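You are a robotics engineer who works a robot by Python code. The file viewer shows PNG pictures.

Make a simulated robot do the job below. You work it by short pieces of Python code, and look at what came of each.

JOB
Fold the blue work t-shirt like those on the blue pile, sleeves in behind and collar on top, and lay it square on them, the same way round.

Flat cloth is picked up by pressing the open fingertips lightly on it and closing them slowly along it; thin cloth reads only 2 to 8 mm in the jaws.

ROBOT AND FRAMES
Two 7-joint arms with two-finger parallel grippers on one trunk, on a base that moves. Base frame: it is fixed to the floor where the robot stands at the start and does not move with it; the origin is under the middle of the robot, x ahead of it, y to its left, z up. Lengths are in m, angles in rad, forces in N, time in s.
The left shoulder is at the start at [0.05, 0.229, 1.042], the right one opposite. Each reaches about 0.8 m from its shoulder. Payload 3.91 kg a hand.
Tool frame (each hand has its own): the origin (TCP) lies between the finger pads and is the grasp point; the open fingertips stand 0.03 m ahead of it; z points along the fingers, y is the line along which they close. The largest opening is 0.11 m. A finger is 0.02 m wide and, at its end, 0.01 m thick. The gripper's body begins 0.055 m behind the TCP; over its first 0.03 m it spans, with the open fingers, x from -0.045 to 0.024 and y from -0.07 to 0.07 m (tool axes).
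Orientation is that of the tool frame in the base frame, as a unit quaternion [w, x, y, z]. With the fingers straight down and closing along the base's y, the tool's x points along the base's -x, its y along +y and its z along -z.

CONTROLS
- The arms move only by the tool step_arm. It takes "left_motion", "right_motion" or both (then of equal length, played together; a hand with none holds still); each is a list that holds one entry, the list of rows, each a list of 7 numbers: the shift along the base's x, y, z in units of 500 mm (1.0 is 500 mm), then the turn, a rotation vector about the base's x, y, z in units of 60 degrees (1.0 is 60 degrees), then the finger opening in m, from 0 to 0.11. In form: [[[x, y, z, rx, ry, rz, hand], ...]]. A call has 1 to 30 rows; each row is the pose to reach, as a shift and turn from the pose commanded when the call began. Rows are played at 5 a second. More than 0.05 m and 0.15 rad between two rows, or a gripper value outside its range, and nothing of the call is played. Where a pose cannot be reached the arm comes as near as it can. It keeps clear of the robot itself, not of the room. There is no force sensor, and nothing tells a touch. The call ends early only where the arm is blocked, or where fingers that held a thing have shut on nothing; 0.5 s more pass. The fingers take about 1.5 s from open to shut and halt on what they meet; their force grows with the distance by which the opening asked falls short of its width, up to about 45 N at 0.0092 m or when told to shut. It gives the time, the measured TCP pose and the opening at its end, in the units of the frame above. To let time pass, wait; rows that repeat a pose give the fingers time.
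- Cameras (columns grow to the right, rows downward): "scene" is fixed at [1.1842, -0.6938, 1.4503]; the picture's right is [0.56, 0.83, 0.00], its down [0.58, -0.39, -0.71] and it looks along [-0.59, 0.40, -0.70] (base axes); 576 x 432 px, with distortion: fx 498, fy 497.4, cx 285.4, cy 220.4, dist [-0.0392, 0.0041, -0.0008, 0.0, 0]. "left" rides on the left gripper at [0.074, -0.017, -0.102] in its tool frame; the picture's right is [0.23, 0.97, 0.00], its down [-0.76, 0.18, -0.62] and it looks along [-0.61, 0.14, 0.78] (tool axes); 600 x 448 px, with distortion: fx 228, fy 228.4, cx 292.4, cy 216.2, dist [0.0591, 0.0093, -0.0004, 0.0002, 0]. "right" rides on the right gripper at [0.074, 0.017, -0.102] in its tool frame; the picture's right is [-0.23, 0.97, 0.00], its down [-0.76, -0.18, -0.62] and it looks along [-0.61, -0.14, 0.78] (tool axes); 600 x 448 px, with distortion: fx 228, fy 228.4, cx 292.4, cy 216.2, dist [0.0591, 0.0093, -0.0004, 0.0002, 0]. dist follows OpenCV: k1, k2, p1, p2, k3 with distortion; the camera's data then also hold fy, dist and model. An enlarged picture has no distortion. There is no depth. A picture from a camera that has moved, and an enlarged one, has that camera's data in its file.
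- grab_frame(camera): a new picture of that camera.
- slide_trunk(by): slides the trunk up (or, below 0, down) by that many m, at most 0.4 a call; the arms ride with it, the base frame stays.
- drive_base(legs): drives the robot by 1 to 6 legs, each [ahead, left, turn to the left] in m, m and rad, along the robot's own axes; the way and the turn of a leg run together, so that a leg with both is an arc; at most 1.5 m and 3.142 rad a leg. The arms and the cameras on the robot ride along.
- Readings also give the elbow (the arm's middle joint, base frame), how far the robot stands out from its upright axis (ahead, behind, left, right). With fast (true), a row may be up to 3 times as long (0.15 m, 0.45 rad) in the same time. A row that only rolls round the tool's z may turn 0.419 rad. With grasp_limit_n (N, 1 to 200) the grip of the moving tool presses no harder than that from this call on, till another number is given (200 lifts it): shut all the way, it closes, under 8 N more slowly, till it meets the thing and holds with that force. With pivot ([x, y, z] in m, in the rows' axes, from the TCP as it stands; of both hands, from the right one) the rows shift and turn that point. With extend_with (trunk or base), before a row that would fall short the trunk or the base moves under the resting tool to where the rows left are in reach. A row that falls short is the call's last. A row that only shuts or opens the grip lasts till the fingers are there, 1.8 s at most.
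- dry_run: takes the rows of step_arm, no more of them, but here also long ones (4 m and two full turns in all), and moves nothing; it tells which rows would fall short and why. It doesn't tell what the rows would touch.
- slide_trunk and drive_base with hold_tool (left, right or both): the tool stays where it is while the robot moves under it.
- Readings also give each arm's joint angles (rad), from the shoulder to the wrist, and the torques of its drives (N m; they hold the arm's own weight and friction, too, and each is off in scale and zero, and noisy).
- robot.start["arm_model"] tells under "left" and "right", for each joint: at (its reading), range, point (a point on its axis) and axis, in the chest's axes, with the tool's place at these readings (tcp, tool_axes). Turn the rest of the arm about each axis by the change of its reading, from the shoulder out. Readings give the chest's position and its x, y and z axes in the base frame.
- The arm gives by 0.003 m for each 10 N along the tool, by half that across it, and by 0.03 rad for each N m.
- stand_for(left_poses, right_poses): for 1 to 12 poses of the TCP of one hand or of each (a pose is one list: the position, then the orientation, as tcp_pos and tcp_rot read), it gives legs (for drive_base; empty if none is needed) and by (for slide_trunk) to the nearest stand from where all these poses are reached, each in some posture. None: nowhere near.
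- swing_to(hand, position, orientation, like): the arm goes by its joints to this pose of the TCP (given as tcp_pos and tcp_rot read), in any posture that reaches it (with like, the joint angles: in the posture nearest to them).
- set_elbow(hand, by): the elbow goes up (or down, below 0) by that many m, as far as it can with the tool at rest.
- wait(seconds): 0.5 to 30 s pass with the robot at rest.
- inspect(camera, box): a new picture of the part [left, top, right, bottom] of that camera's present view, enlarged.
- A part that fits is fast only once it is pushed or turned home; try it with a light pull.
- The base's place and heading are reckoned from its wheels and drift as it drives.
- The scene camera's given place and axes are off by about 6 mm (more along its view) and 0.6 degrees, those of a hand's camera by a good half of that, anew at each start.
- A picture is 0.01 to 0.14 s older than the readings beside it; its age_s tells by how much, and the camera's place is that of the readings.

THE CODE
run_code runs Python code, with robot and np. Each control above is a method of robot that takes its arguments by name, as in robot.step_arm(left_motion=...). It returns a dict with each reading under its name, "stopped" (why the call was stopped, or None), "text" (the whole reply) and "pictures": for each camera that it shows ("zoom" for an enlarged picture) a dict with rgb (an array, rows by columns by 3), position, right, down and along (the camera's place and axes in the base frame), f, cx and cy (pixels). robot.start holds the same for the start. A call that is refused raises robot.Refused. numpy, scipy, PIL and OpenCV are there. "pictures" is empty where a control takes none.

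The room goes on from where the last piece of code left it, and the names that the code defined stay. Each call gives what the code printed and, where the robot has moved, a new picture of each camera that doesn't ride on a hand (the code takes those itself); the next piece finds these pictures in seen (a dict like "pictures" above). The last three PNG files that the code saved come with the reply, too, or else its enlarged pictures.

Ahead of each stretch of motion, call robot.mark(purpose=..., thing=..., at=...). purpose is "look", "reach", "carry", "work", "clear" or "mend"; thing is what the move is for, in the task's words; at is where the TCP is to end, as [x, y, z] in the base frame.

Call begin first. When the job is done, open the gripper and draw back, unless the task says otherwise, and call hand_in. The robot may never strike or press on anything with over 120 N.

Request:
begin()

```text
The code runs in /workdir/runs/start0.
time_s: 0.0
left_tcp_pos: [0.4691, -0.0172, 0.9291]
left_tcp_rot: [-0.002, 0.0, 1.0, 0.003]
left_gripper_width: 0.1099
left_joint angles: [1.763, 0.159, -1.583, 1.393, -1.386, 1.63, -1.904]
left_joint torques: [12.92, 1.01, 6.96, -1.02, 0.26, -0.1, -0.12]
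left_elbow: [0.3541, 0.2579, 1.1]
right_tcp_pos: [0.3481, -0.3307, 1.0102]
right_tcp_rot: [-0.004, 0.0, 1.0, 0.001]
right_gripper_width: 0.1099
right_joint angles: [-0.175, 2.1, 0.447, 2.037, -0.995, 1.543, -2.519]
right_joint torques: [6.51, 7.8, 5.67, -3.17, 0.03, -0.01, 0.05]
right_elbow: [0.096, -0.492, 1.2]
trunk travel left (down, up): [-0.262, 0.241]
robot x, y, heading: [-0.0015, -0.0008, 0.003]
stands out: [0.52, 0.3, 0.32, 0.57]
chest position: [-0.0001, -0.0, 1.0415]
chest axes: [[1.0, 0.0, 0.0], [0.0, 1.0, 0.0], [0.0, 0.0, 1.0]]
at 0 s; pictures: scene
```

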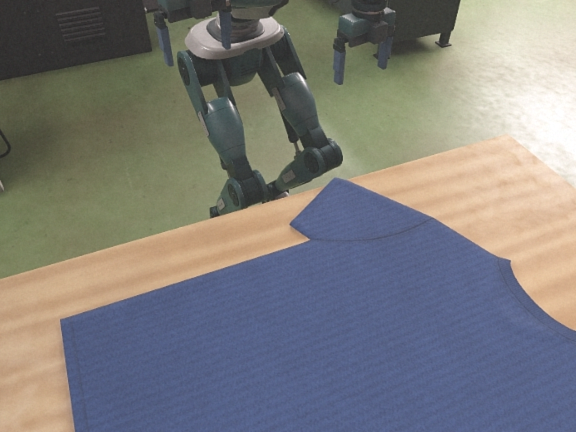

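```python
from PIL import Image
print(robot.start.keys())
print(robot.start['arm_model'])
pics={}
for c in ['scene','left','right']:
    r=robot.grab_frame(camera=c)
    p=r['pictures'][c]; pics[c]=p
    print(c,{k:v for k,v in p.items() if k!='rgb'})
    Image.fromarray(p['rgb']).resize((p['rgb'].shape[1]*2,p['rgb'].shape[0]*2),Image.LANCZOS).save(f'{c}0.png')
print(r['text'])
```

```text
dict_keys(['stopped', 'text', 'time_s', 'left_tcp_pos', 'left_tcp_rot', 'left_gripper_width', 'left_joint angles', 'left_joint torques', 'left_elbow', 'right_tcp_pos', 'right_tcp_rot', 'right_gripper_width', 'right_joint angles', 'right_joint torques', 'right_elbow', 'trunk travel left (down, up)', 'robot x, y, heading', 'stands out', 'chest position', 'chest axes', 'pictures', 'arm_model'])
{'left': {'at': [1.76278, 0.15795, -1.58354, 1.39295, -1.38597, 1.62961, -1.90363], 'range': [[-1.15192, 2.96706], [-0.40143, 2.56563], [-2.56563, 2.56563], [0.03491, 2.51327], [-2.86234, 2.86234], [-2.00713, 2.00713], [-3.00197, 3.00197]], 'point': [[0.05, 0.1646, 0.0], [0.05, 0.229, 0.0], [0.1402, 0.2436, 0.0175], [0.3536, 0.258, 0.0588], [0.4035, 0.174, 0.0673], [0.4699, -0.0186, 0.0776], [0.4697, -0.0182, 0.0226]], 'axis': [[0.0, -1.0, 0.0], [-0.1909, 0.0, 0.9816], [-0.9694, -0.1573, -0.1885], [0.1889, 0.0125, -0.9819], [-0.3259, 0.944, -0.0507], [0.9453, 0.3263, -0.0011], [0.0037, -0.0074, 1.0]], 'slides': [False, False, False, False, False, False, False], 'tcp': [0.4692, -0.0172, -0.1124], 'tool_axes': [[-1.0, 0.0005, 0.0037], [0.0005, 1.0, 0.0074], [-0.0037, 0.0074, -1.0]]}, 'right': {'at': [-0.17453, 2.09946, 0.4475, 2.03628, -0.99484, 1.54322, -2.51868], 'range': [[-1.15192, 2.96706], [-0.40143, 2.56563], [-2.56563, 2.56563], [0.03491, 2.51327], [-2.86234, 2.86234], [-2.00713, 2.00713], [-3.00197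, 3.00197]], 'point': [[0.05, -0.1646, 0.0], [0.05, -0.229, 0.0], [0.0581, -0.3093, 0.0462], [0.0962, -0.4923, 0.1582], [0.1843, -0.4499, 0.1657], [0.3499, -0.331, 0.1587], [0.3494, -0.3309, 0.1037]], 'axis': [[0.0, -1.0, 0.0], [-0.9848, 0.0, 0.1737], [0.0876, -0.8635, 0.4966], [-0.2909, 0.4546, 0.8418], [0.812, 0.5826, -0.034], [-0.5828, 0.8126, 0.0068], [-0.0092, 0.0018, -1.0]], 'slides': [False, False, False, False, False, False, False], 'tcp': [0.3482, -0.3307, -0.0312], 'tool_axes': [[-1.0, 0.0006, 0.0092], [0.0006, 1.0, 0.0018], [-0.0092, 0.0018, -1.0]]}}
scene {'position': array([ 1.1842, -0.6938,  1.4503]), 'right': array([0.5627, 0.8266, 0.    ]), 'down': array([ 0.579 , -0.3942, -0.7137]), 'along': array([-0.59  ,  0.4016, -0.7005]), 'f': 498.0, 'cx': 285.4, 'cy': 220.4, 'fy': 497.4, 'dist': array([-0.0392,  0.0041, -0.0008,  0.    ,  0.    ]), 'model': 'radial', 'age_s': 0.051}
left {'position': array([ 0.3968, -0.0351,  1.0319]), 'right': array([-0.2259,  0.9741,  0.0089]), 'down': array([0.7645, 0.1716, 0.6214]), 'along': array([ 0.6038,  0.1472, -0.7834]), 'f': 228.0, 'cx': 292.4, 'cy': 216.2, 'fy': 228.4, 'dist': array([ 0.0591,  0.0093, -0.0004,  0.0002,  0.    ]), 'model': 'radial', 'age_s': 0.055}
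right {'position': array([ 0.2761, -0.3137,  1.1128]), 'right': array([0.2288, 0.9735, 0.    ]), 'down': array([ 0.7673, -0.1804,  0.6155]), 'along': array([ 0.5991, -0.1408, -0.7882]), 'f': 228.0, 'cx': 292.4, 'cy': 216.2, 'fy': 228.4, 'dist': array([ 0.0591,  0.0093, -0.0004,  0.0002,  0.    ]), 'model': 'radial', 'age_s': 0.043}
taken
at 0 s; pictures: scene0.png, left0.png, right0.png
```

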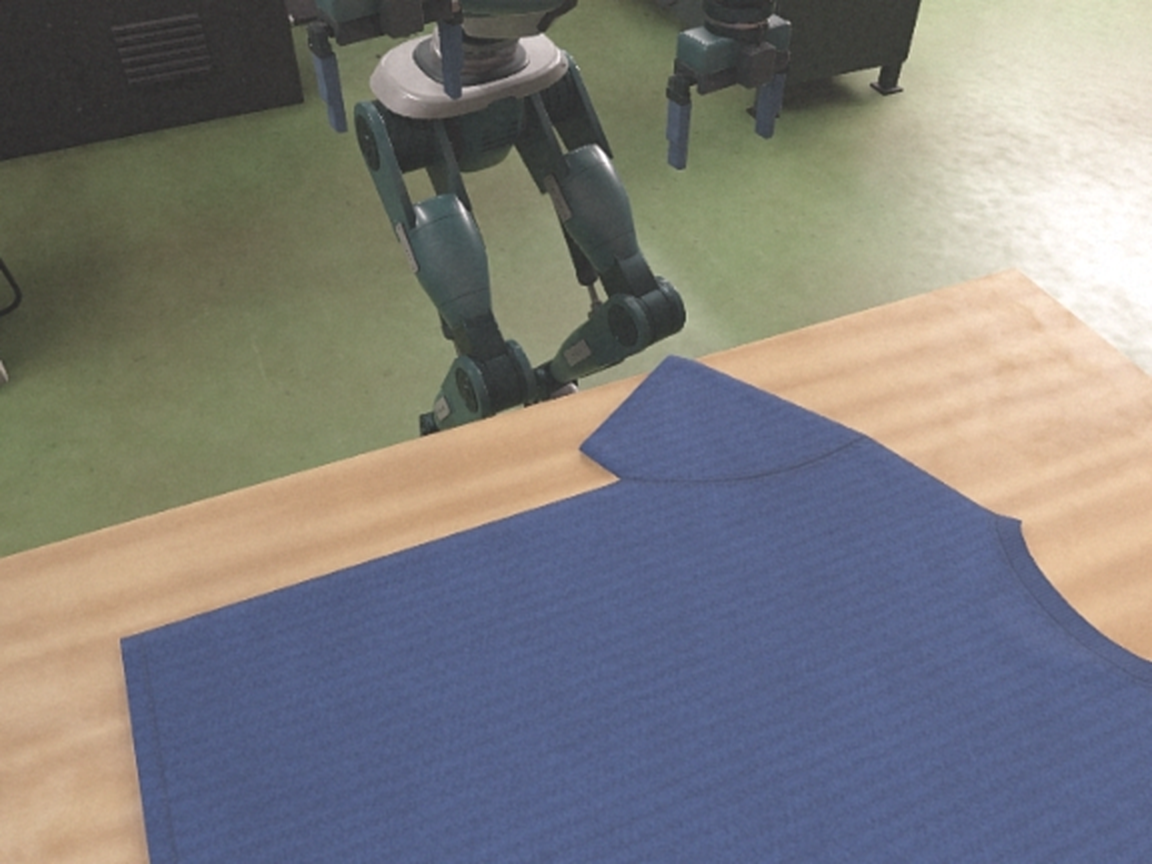

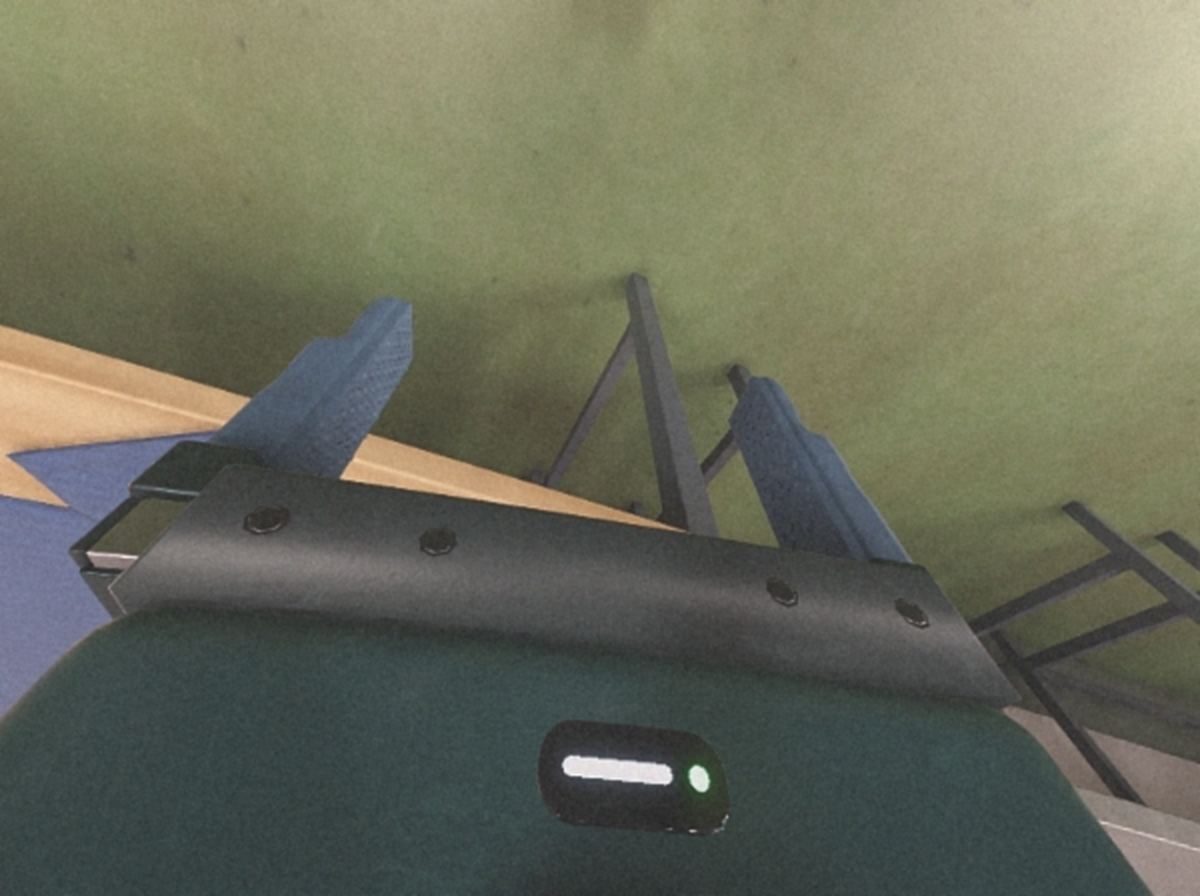

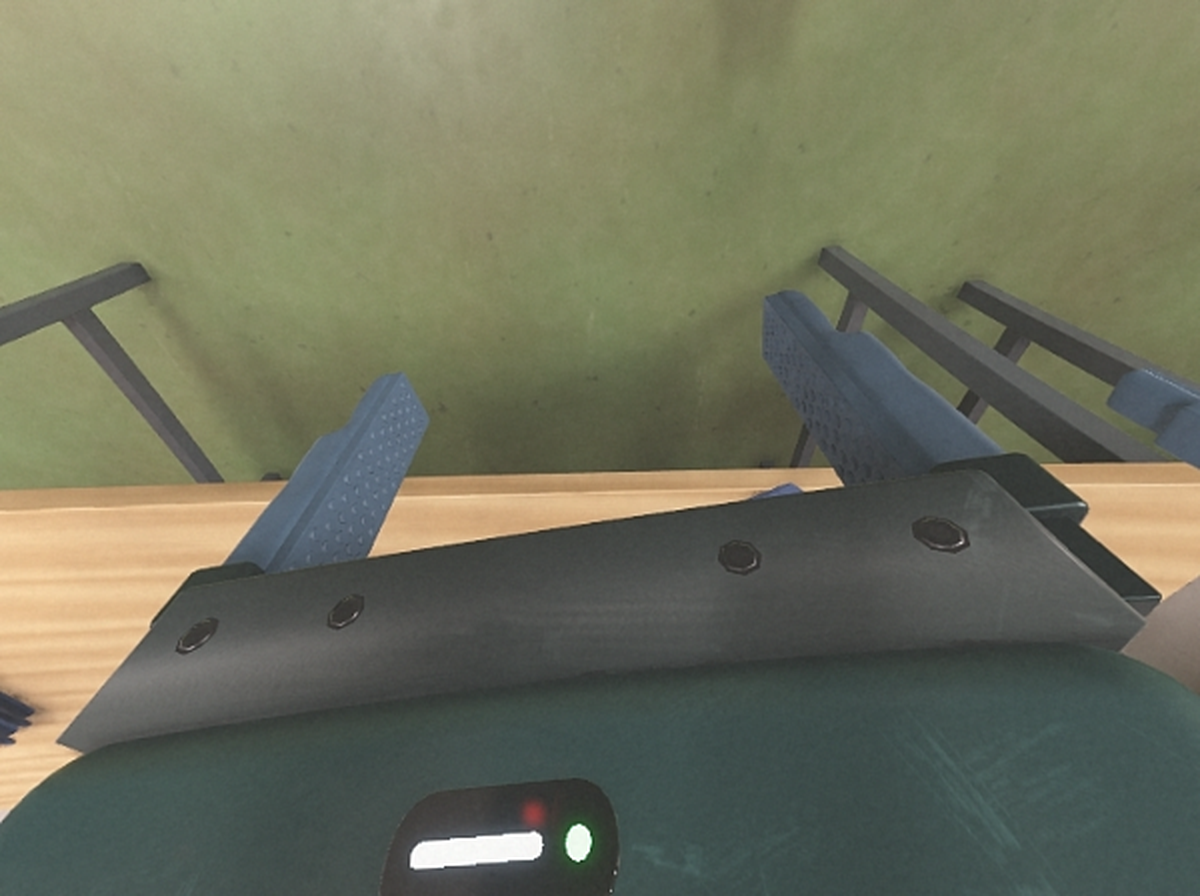

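```python
import cv2
def Kof(p): return np.array([[p['f'],0,p['cx']],[0,p.get('fy',p['f']),p['cy']],[0,0,1.]])
def Dof(p): return np.array(p['dist'],float) if 'dist' in p and p['dist'] is not None else np.zeros(5)
def Rof(p): return np.stack([p['right'],p['down'],p['along']],1)
def ray(p,uv):
    n=cv2.undistortPoints(np.array(uv,float).reshape(-1,1,2),Kof(p),Dof(p)).reshape(-1,2)
    d=np.c_[n,np.ones(len(n))]@Rof(p).T
    return d/np.linalg.norm(d,axis=1,keepdims=True)
def onz(p,uv,z):
    d=ray(p,uv); o=np.array(p['position'])
    return o+d*((z-o[2])/d[:,2])[:,None]
def proj(p,P):
    P=np.array(P,float).reshape(-1,3)
    c=(P-p['position'])@Rof(p)
    uv,_=cv2.projectPoints(c,np.zeros(3),np.zeros(3),Kof(p),Dof(p))
    return uv.reshape(-1,2)
def tri(obs):
    A=np.zeros((3,3));b=np.zeros(3)
    for p,uv in obs:
        d=ray(p,[uv])[0];M=np.eye(3)-np.outer(d,d);A+=M;b+=M@p['position']
    X=np.linalg.solve(A,b)
    return X,[np.linalg.norm(np.cross(X-p['position'],ray(p,[uv])[0])) for p,uv in obs]
print(tri([(pics['scene'],(290.5,224)),(pics['left'],(4.5,227.5))]))
print(tri([(pics['scene'],(309.5,239.5)),(pics['left'],(34,253))]))
print(tri([(pics['scene'],(335,177.5)),(pics['right'],(395,241.5))]))
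for z in [0.72,0.75,0.78]:
    print(z, onz(pics['scene'],[(60,319),(290.5,224),(309.5,239.5),(335,177.5),(434,218),(510,260),(575,331),(507,134),(0,278),(74,431)],z).round(3))
    print(onz(pics['right'],[(16,356),(0,255),(290,249),(598,243)],z))
```

```text
(array([ 0.6584738 , -0.32120716,  0.80793677]), [np.float64(0.0029285657728186578), np.float64(0.002928565772818703)])
(array([ 0.7061812 , -0.3137236 ,  0.80446502]), [np.float64(0.0022980981632886085), np.float64(0.002298098163288579)])
(array([ 0.60694402, -0.19146914,  0.81554666]), [np.float64(0.00978054520492849), np.float64(0.009780545204928479)])
0.72 [[ 0.551 -0.742  0.72 ]
 [ 0.584 -0.272  0.72 ]
 [ 0.642 -0.266  0.72 ]
 [ 0.517 -0.102  0.72 ]
 [ 0.74  -0.012  0.72 ]
 [ 0.907  0.025  0.72 ]
 [ 1.077 -0.015  0.72 ]
 [ 0.627  0.374  0.72 ]
 [ 0.394 -0.81   0.72 ]
 [ 0.761 -0.784  0.72 ]]
[[ 0.95353947 -1.45759042  0.72      ]
 [ 0.53185779 -1.05351407  0.72      ]
 [ 0.67275319 -0.4129911   0.72      ]
 [ 0.79654787  0.23936104  0.72      ]]
0.75 [[ 0.577 -0.74   0.75 ]
 [ 0.609 -0.29   0.75 ]
 [ 0.664 -0.284  0.75 ]
 [ 0.544 -0.126  0.75 ]
 [ 0.758 -0.04   0.75 ]
 [ 0.919 -0.005  0.75 ]
 [ 1.081 -0.043  0.75 ]
 [ 0.65   0.33   0.75 ]
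 [ 0.427 -0.805  0.75 ]
 [ 0.779 -0.78   0.75 ]]
[[ 0.90180021 -1.37022608  0.75      ]
 [ 0.51232435 -0.99701096  0.75      ]
 [ 0.6424589  -0.40540777  0.75      ]
 [ 0.7567988   0.19712114  0.75      ]]
0.78 [[ 0.603 -0.738  0.78 ]
 [ 0.633 -0.307  0.78 ]
 [ 0.686 -0.301  0.78 ]
 [ 0.572 -0.15   0.78 ]
 [ 0.776 -0.068  0.78 ]
 [ 0.93  -0.034  0.78 ]
 [ 1.086 -0.071  0.78 ]
 [ 0.673  0.286  0.78 ]
 [ 0.459 -0.801  0.78 ]
 [ 0.796 -0.776  0.78 ]]
[[ 0.85006094 -1.28286174  0.78      ]
 [ 0.49279092 -0.94050784  0.78      ]
 [ 0.61216461 -0.39782444  0.78      ]
 [ 0.71704972  0.15488125  0.78      ]]
at 0 s; pictures: none, as the robot has not moved
```

```python
from scipy.spatial.transform import Rotation as Rot, Slerp
def q2R(q): return Rot.from_quat([q[1],q[2],q[3],q[0]])
def R2q(R):
    q=R.as_quat(); return [float(q[3]),float(q[0]),float(q[1]),float(q[2])]
DOWN=q2R([0,0,1,0])
def ori(yaw=0,pitch=0,roll=0,spin=0):
    # yaw about base z; pitch>0: fingers lean forward; roll>0: fingers lean to the left; spin about the tool axis (as yaw when down); degrees
    return Rot.from_euler('z',yaw,degrees=True)*Rot.from_euler('y',-pitch,degrees=True)*Rot.from_euler('x',roll,degrees=True)*Rot.from_euler('z',spin,degrees=True)*DOWN
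S={'last':robot.start}
cmd={}
def sync(r=None,hands=('left','right')):
    r=r or S['last']
    for h in hands:
        g=cmd[h][2] if h in cmd else 0.11
        cmd[h]=(np.array(r[h+'_tcp_pos'],float),q2R(r[h+'_tcp_rot']),g)
sync()
def rows_from(h,poses):
    p0,R0,_=cmd[h]
    return [[*map(float,(np.array(p)-p0)/0.5),*map(float,(R*R0.inv()).as_rotvec()/(np.pi/3)),float(np.clip(g,0,0.11))] for p,R,g in poses]
def interp(a,b,n,ease=True):
    sl=Slerp([0,1],Rot.concatenate([a[1],b[1]])); out=[]
    for i in range(1,n+1):
        t=i/n
        if ease: t=0.5*t+0.5*(3*t*t-2*t**3)
        out.append((np.array(a[0])*(1-t)+np.array(b[0])*t,sl(t),a[2]*(1-t)+b[2]*t))
    return out
def nrows(a,b,v=0.045,w=0.135,ease=True):
    k=1.25 if ease else 1
    return int(max(1,np.ceil(k*max(np.linalg.norm(np.array(a[0])-b[0])/v,(b[1]*a[1].inv()).magnitude()/w))))
def show(r):
    print('stopped:',r['stopped'],'t',r['time_s'],'base',r['robot x, y, heading'],'chest',r['chest position'])
    for h in ('left','right'):
        print(' ',h,r[h+'_tcp_pos'],r[h+'_tcp_rot'],'w',r[h+'_gripper_width'],'err',(np.array(r[h+'_tcp_pos'])-cmd[h][0]).round(4),'q',r[h+'_joint angles'],'elb',r[h+'_elbow'])
def play(left=None,right=None,dry=False,quiet=False,**kw):
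    n=len(left or right)
    if dry:
        a={}
        if left: a['left_motion']=[rows_from('left',left)]
        if right: a['right_motion']=[rows_from('right',right)]
        r=robot.dry_run(**a); print(r['text']); return r
    for i in range(0,n,30):
        a={}
        if left: a['left_motion']=[rows_from('left',left[i:i+30])]
        if right: a['right_motion']=[rows_from('right',right[i:i+30])]
        r=robot.step_arm(**a,**kw); S['last']=r
        if left: cmd['left']=left[i:i+30][-1]
        if right: cmd['right']=right[i:i+30][-1]
        if r['stopped']:
            print(r['text']); break
    if not quiet: show(r)
    return r
def goto(left=None,right=None,dry=False,v=0.045,**kw):
    n=max([nrows(cmd[h],t,v) for h,t in (('left',left),('right',right)) if t is not None])
    return play(interp(cmd['left'],left,n) if left is not None else None,interp(cmd['right'],right,n) if right is not None else None,dry=dry,**kw)
def snap(c,name=None,scale=2,flip=None):
    p=robot.grab_frame(camera=c)['pictures'][c]
    if name:
        im=Image.fromarray(p['rgb'])
        im=im.resize((int(im.width*scale),int(im.height*scale)),Image.LANCZOS)
        if flip: im=im.rotate(180)
        im.save(name+'.png')
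    return p
L=(np.array([0.48,0.03,1.25]),ori(yaw=-15,pitch=30),0.11)
Rr=(np.array([0.42,-0.52,1.28]),ori(yaw=-40,pitch=32),0.11)
goto(L,Rr,dry=True)
```

```text
every row is in reach
at 0 s; pictures: scene
```

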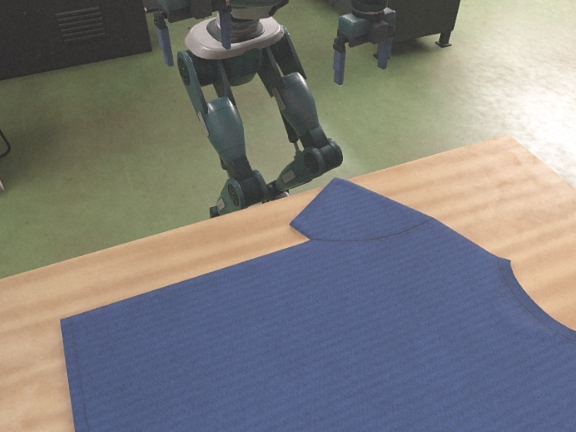

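```python
robot.mark(purpose='look',thing='blue t-shirt and blue pile',at=[0.42,-0.52,1.28])
r=goto(L,Rr)
pl1=snap('left','l1',flip=True); pr1=snap('right','r1',flip=True)
```

```text
stopped: None t 2.5 base [-0.0015, -0.0008, 0.003] chest [-0.0001, -0.0, 1.0415]
  left [0.4801, 0.0301, 1.2503] [0.257, 0.124, 0.958, -0.033] w 0.1099 err [0.0001 0.0001 0.0003] q [2.258, 0.215, -1.307, 1.155, -1.456, 1.806, -2.374] elb [0.2839, 0.2759, 1.24]
  right [0.4198, -0.5198, 1.2802] [0.256, 0.329, 0.904, -0.092] w 0.1099 err [-0.0002  0.0002  0.0002] q [-0.12, 2.403, 0.471, 1.065, -1.199, 1.667, -2.592] elb [0.0959, -0.4311, 1.2729]
at 2 s; pictures: scene, l1.png, r1.png
```

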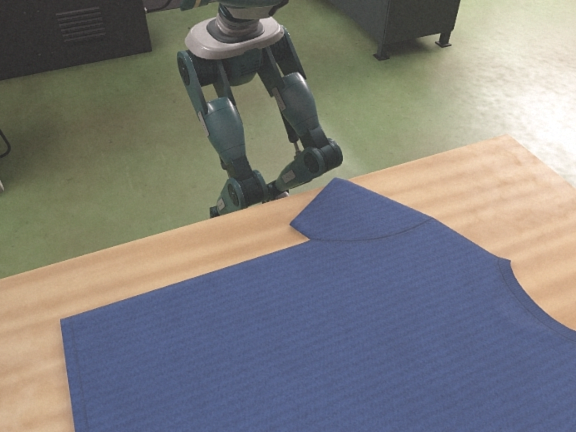

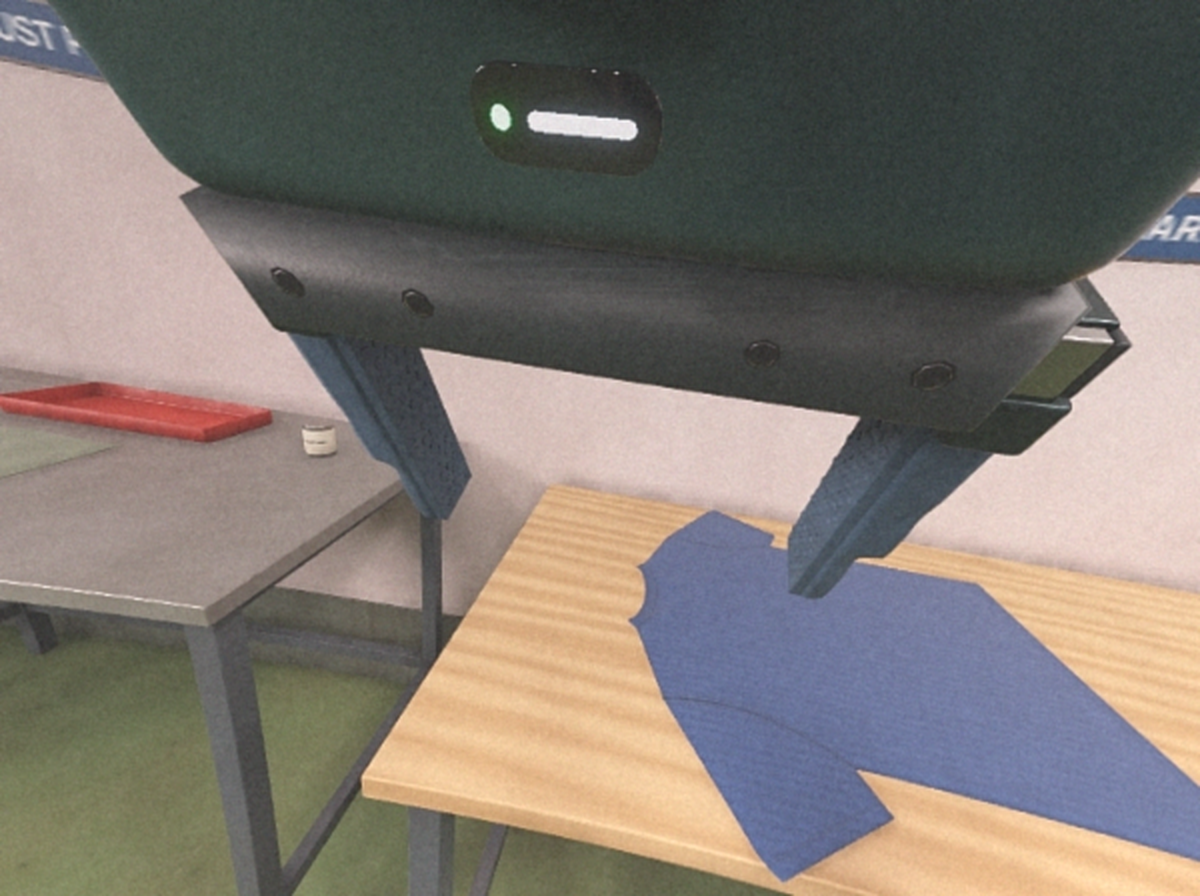

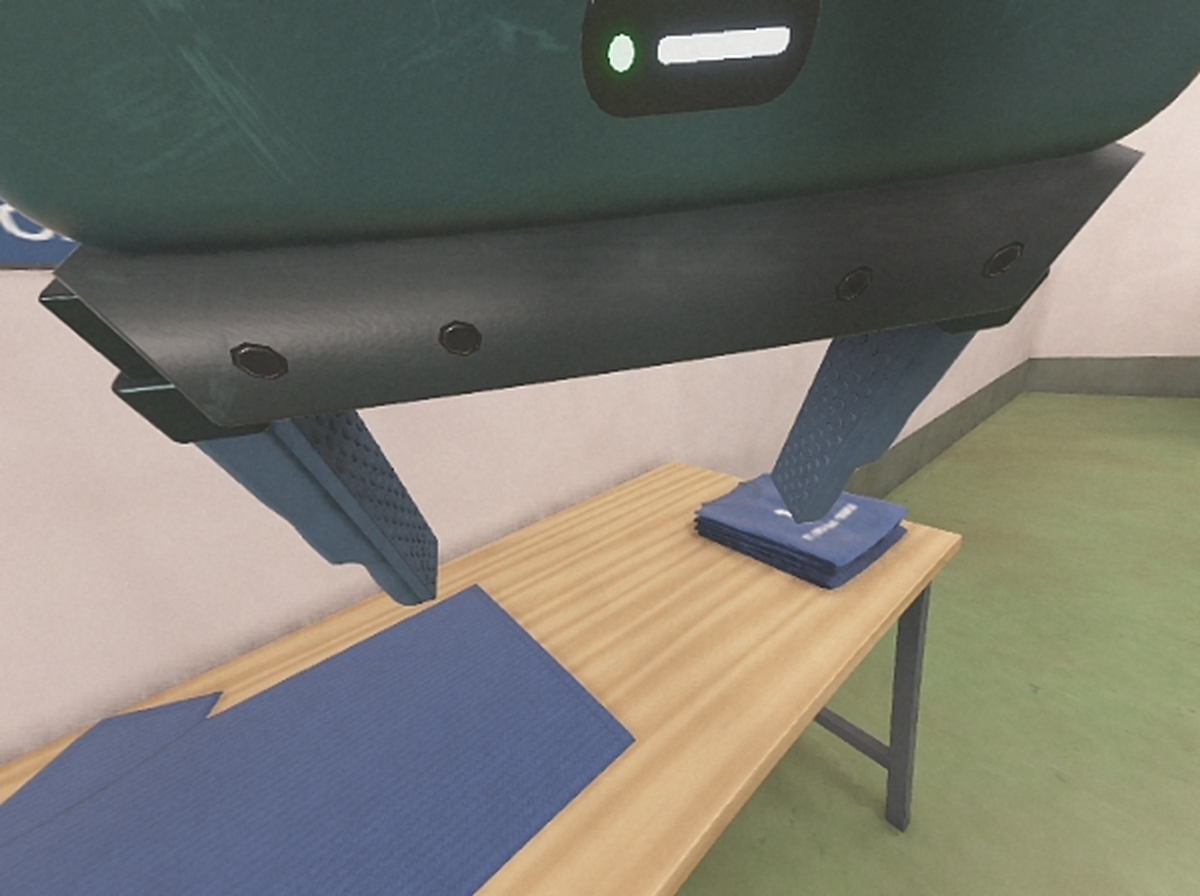

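```python
def unflip(uv2,W=600,H=448,s=2): 
    uv=np.array(uv2,float).reshape(-1,2)
    return np.c_[W-1-((uv[:,0]+0.5)/s-0.5),H-1-((uv[:,1]+0.5)/s-0.5)]
def zoom(c,box,name=None,flip=False):
    p=robot.inspect(camera=c,box=[int(b) for b in box])['pictures']['zoom']
    if name:
        im=Image.fromarray(p['rgb'])
        if flip: im=im.rotate(180)
        im.save(name+'.png')
    return p
zp1=zoom('right',[135,140,265,225],'zp',flip=True)
print(zp1['rgb'].shape,{k:v for k,v in zp1.items() if k!='rgb'})
# triangulations
sc=pics['scene']
for n,a,b in [('sleeve low',(290.5,224),(893,818)),('armpit',(309.5,239.5),(859,770)),('sleeve tip',(335,177.5),(785,882)),('shoulder',(434,218),(664,698)),('neck',(510,260),(630,621)),('tablecorner',(507,134),(363,777))]:
    print(n,tri([(sc,a),(pl1,unflip(b)[0])]))
print('hem near',tri([(sc,(60,319)),(pr1,unflip((636,741))[0])]))
print('hem far',tri([(pl1,unflip((978,584))[0]),(pr1,unflip((476,585))[0])]))
print('far tip',tri([(pl1,unflip((714,511))[0]),(pr1,unflip((104,719))[0])]))
print('far low',tri([(pl1,unflip((774,535))[0]),(pr1,unflip((223,691))[0])]))
print('far pit',tri([(pl1,unflip((771,547))[0]),(pr1,unflip((207,718))[0])]))
```

```text
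(447, 600, 3) {'position': array([ 0.3424, -0.4322,  1.3282]), 'right': array([0.774 , 0.6218, 0.1199]), 'down': array([ 0.1321, -0.3439,  0.9297]), 'along': array([ 0.6194, -0.7037, -0.3483]), 'f': 1086.3, 'cx': 729.4, 'cy': 382.2, 'age_s': 0.044}
sleeve low (array([ 0.66467245, -0.32387886,  0.81417393]), [np.float64(0.004324736045498281), np.float64(0.004324736045498407)])
armpit (array([ 0.7125484 , -0.31730927,  0.81181908]), [np.float64(0.0034382079205281984), np.float64(0.0034382079205283913)])
sleeve tip (array([ 0.60852177, -0.1809753 ,  0.81918998]), [np.float64(0.0015846293266015892), np.float64(0.0015846293266016226)])
shoulder (array([ 0.79516767, -0.10160303,  0.81305205]), [np.float64(0.002843411881134203), np.float64(0.0028434118811340886)])
neck (array([ 0.93876404, -0.06982675,  0.80917539]), [np.float64(0.0059910714182256014), np.float64(0.005991071418225696)])
tablecorner (array([0.7008987 , 0.22122895, 0.81694882]), [np.float64(0.007431529518696578), np.float64(0.007431529518696424)])
hem near (array([ 0.62953199, -0.73476788,  0.80963856]), [np.float64(0.0010882508096446604), np.float64(0.0010882508096445873)])
hem far (array([ 1.16758965, -0.862838  ,  0.76384932]), [np.float64(0.001877616388954517), np.float64(0.001877616388954319)])
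far tip (array([ 1.40922488, -0.34627852,  0.76788473]), [np.float64(0.0011468964754263262), np.float64(0.0011468964754266016)])
far low (array([ 1.29809171, -0.46330844,  0.77094942]), [np.float64(0.0007708000279611284), np.float64(0.000770800027961319)])
far pit (array([ 1.24565296, -0.435015  ,  0.77135674]), [np.float64(0.0012953449434708062), np.float64(0.0012953449434706737)])
at 2 s; pictures: zp.png
```

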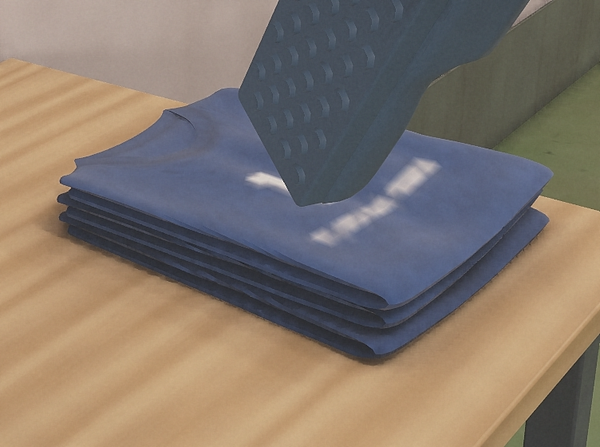

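```python
def topdown(p,z,xr,yr,res=0.002,name=None,T=None,grid=0.1):
    xs=np.arange(xr[1],xr[0],-res); ys=np.arange(yr[1],yr[0],-res)
    X,Y=np.meshgrid(xs,ys,indexing='ij'); P=np.stack([X,Y,np.full_like(X,z)],-1).reshape(-1,3)
    if T is not None: P=T(P)
    c=(P-p['position'])@Rof(p); ok=c[:,2]>0.02
    x=c[:,0]/np.maximum(c[:,2],1e-3); y=c[:,1]/np.maximum(c[:,2],1e-3); D=Dof(p); r2=x*x+y*y
    k=1+D[0]*r2+D[1]*r2*r2
    xd=x*k+2*D[2]*x*y+D[3]*(r2+2*x*x); yd=y*k+D[2]*(r2+2*y*y)+2*D[3]*x*y
    K=Kof(p); u=K[0,0]*xd+K[0,2]; v=K[1,1]*yd+K[1,2]; u[~ok|(r2>4)]=-10
    im=cv2.remap(p['rgb'],u.reshape(X.shape).astype('f4'),v.reshape(X.shape).astype('f4'),cv2.INTER_CUBIC).copy()
    if grid:
        ov=im.copy()
        for gx in np.arange(np.ceil(xr[0]/grid)*grid,xr[1],grid):
            i=int(round((xr[1]-gx)/res)); cv2.line(ov,(0,i),(im.shape[1],i),(255,255,255),1); cv2.putText(im,f'{gx:.2f}',(2,i-2),0,0.4,(255,255,0),1); cv2.putText(ov,f'{gx:.2f}',(2,i-2),0,0.4,(255,255,0),1)
        for gy in np.arange(np.ceil(yr[0]/grid)*grid,yr[1],grid):
            j=int(round((yr[1]-gy)/res)); cv2.line(ov,(j,0),(j,im.shape[0]),(255,255,255),1); cv2.putText(im,f'{gy:.2f}',(j+2,12),0,0.4,(255,255,0),1); cv2.putText(ov,f'{gy:.2f}',(j+2,12),0,0.4,(255,255,0),1)
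        im=cv2.addWeighted(im,0.75,ov,0.25,0)
    if name: Image.fromarray(im).save(name+'.png')
    return im
topdown(pl1,0.80,(0.2,1.6),(-1.8,0.4),name='tl');topdown(pr1,0.80,(0.2,1.6),(-1.8,0.4),name='tr');topdown(sc,0.80,(0.2,1.6),(-1.8,0.4),name='ts');
```

```text
at 2 s; pictures: tl.png, tr.png, ts.png
```

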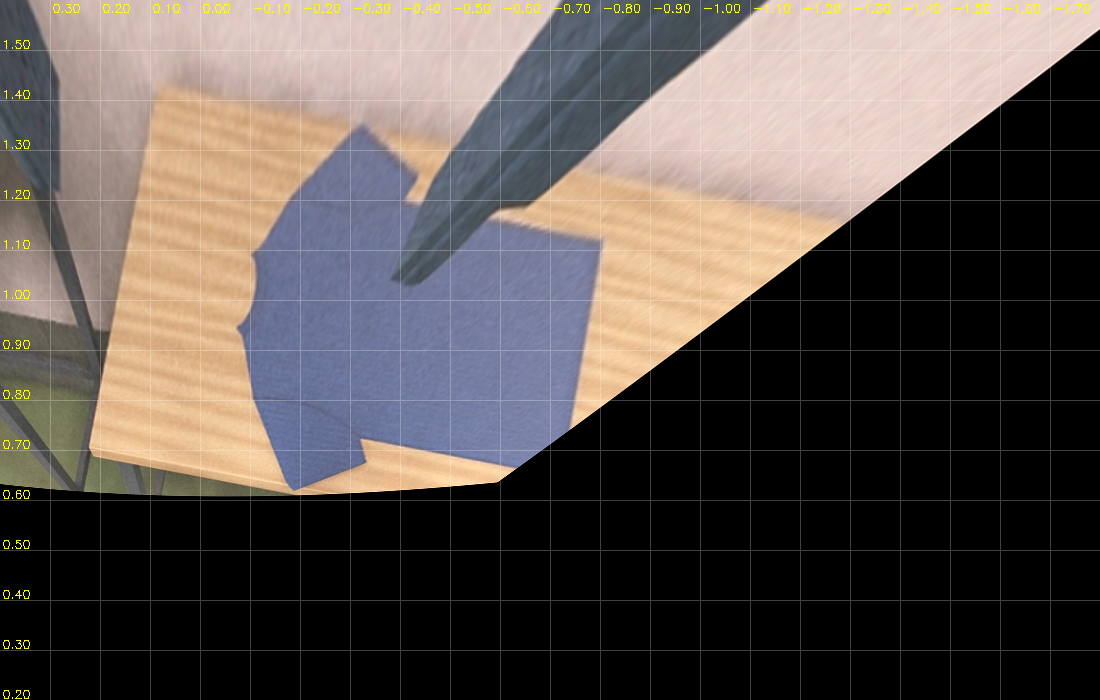

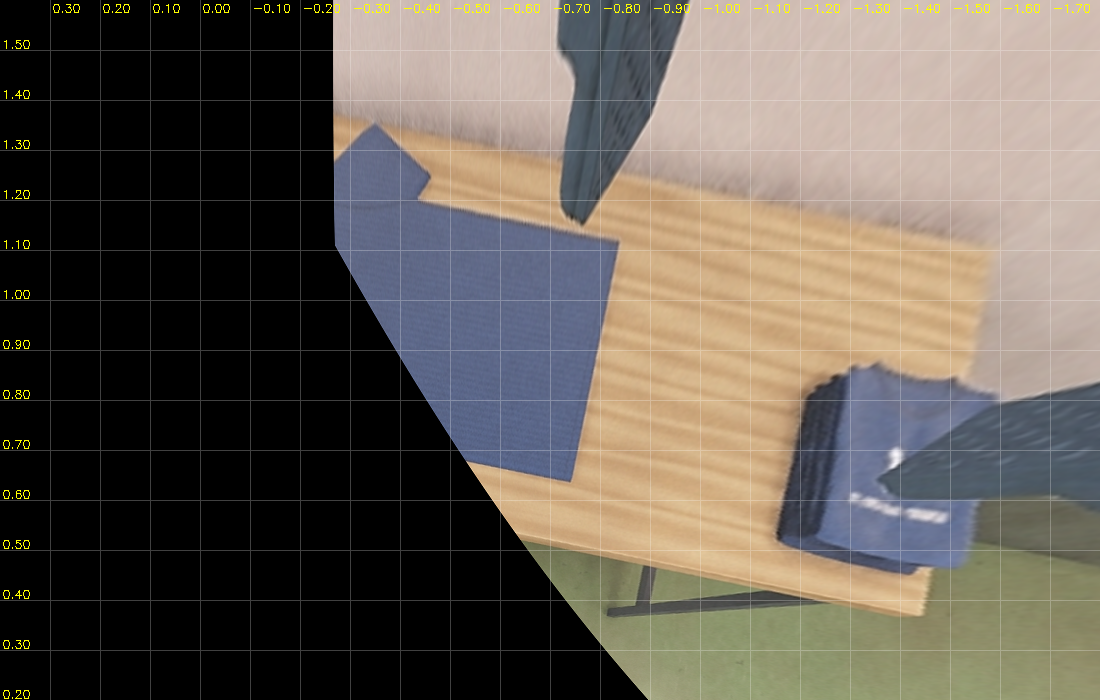

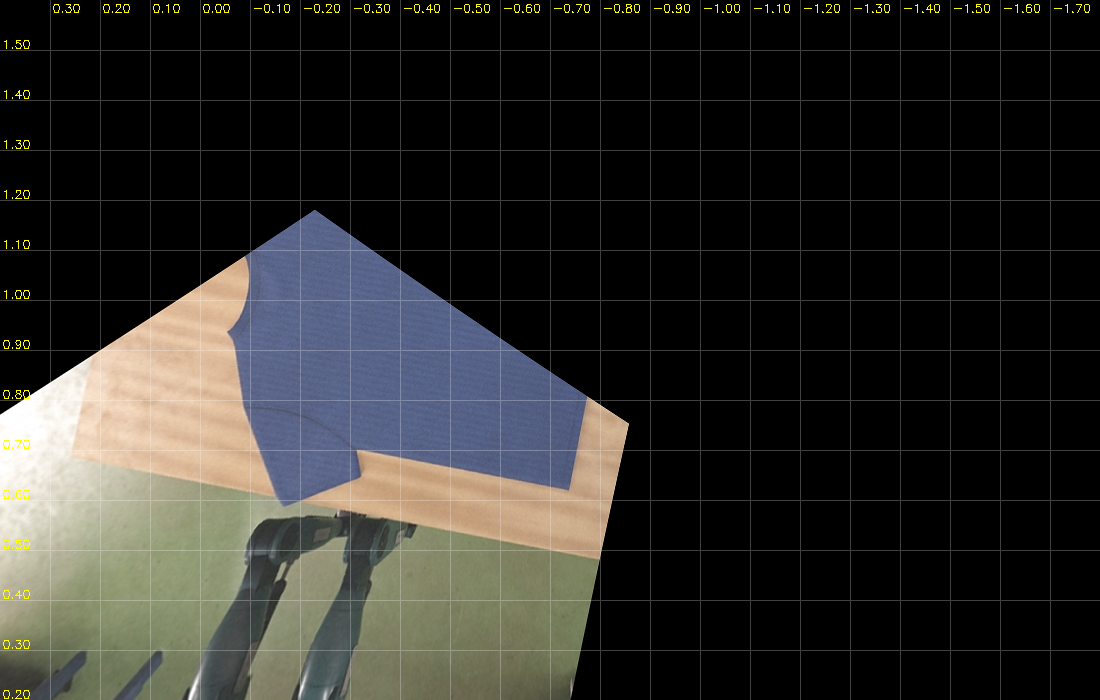

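```python
z1=zoom('scene',[140,0,400,230],'z1')
z2=zoom('scene',[270,150,450,280],'z2')
z3=zoom('scene',[440,220,576,350],'z3')
def ony(p,uv,y):
    d=ray(p,uv); o=np.array(p['position']); return o+d*((y-o[1])/d[:,1])[:,None]
print(ony(sc,[(235,35),(255,48),(250,55),(250,80),(255,20),(275,170),(270,190)],0).round(3))
print(proj(sc,[(0,0,z) for z in (0,0.2,0.4,0.6,0.7,0.8,0.9)]).round(0))
```

```text
[[-0.105  0.     0.804]
 [ 0.01   0.     0.808]
 [-0.021  0.     0.774]
 [-0.029  0.     0.689]
 [ 0.017  0.     0.891]
 [ 0.104  0.     0.423]
 [ 0.07   0.     0.311]]
[[262. 239.]
 [260. 202.]
 [258. 160.]
 [256. 109.]
 [255.  81.]
 [253.  49.]
 [252.  15.]]
at 2 s; pictures: z1.png, z2.png, z3.png
```

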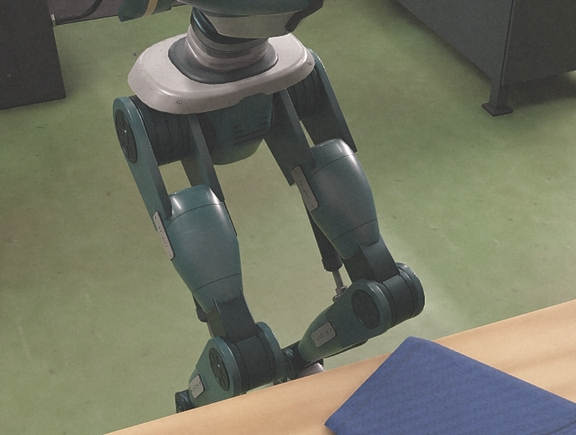

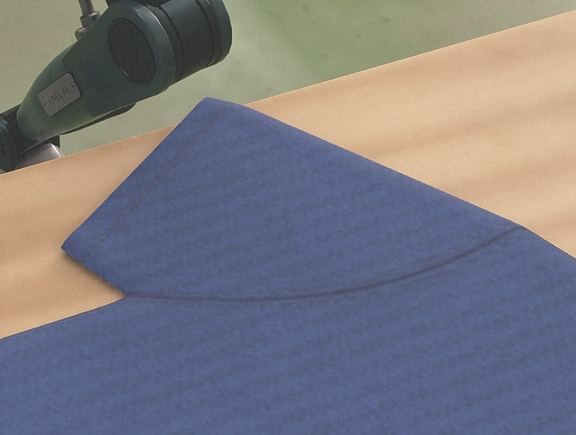

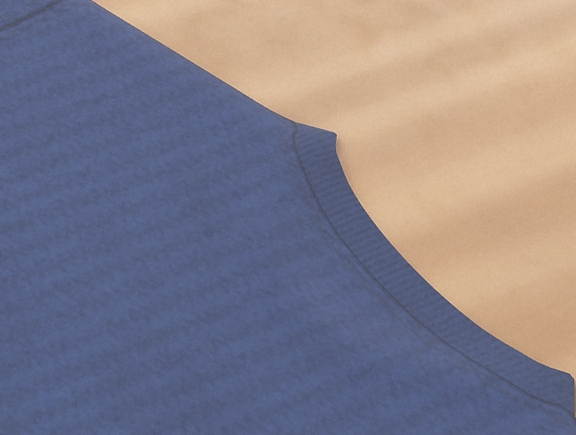

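```python
Z={}
Z['pile']=zoom('right',[140,145,260,220],None)
im=Image.fromarray(Z['pile']['rgb']).rotate(180); im.resize((im.width*2,im.height*2),Image.LANCZOS).save('a.png')
Z['lfar']=zoom('left',[190,120,340,230],None)
im=Image.fromarray(Z['lfar']['rgb']).rotate(180); im.resize((im.width*2,im.height*2),Image.LANCZOS).save('b.png')
Z['rfar']=zoom('right',[460,30,599,135],None)
im=Image.fromarray(Z['rfar']['rgb']).rotate(180); im.resize((im.width*2,im.height*2),Image.LANCZOS).save('c.png')
for k in Z: print(k,Z[k]['rgb'].shape)
```

```text
pile (447, 600, 3)
lfar (447, 600, 3)
rfar (447, 600, 3)
at 2 s; pictures: a.png, b.png, c.png
```

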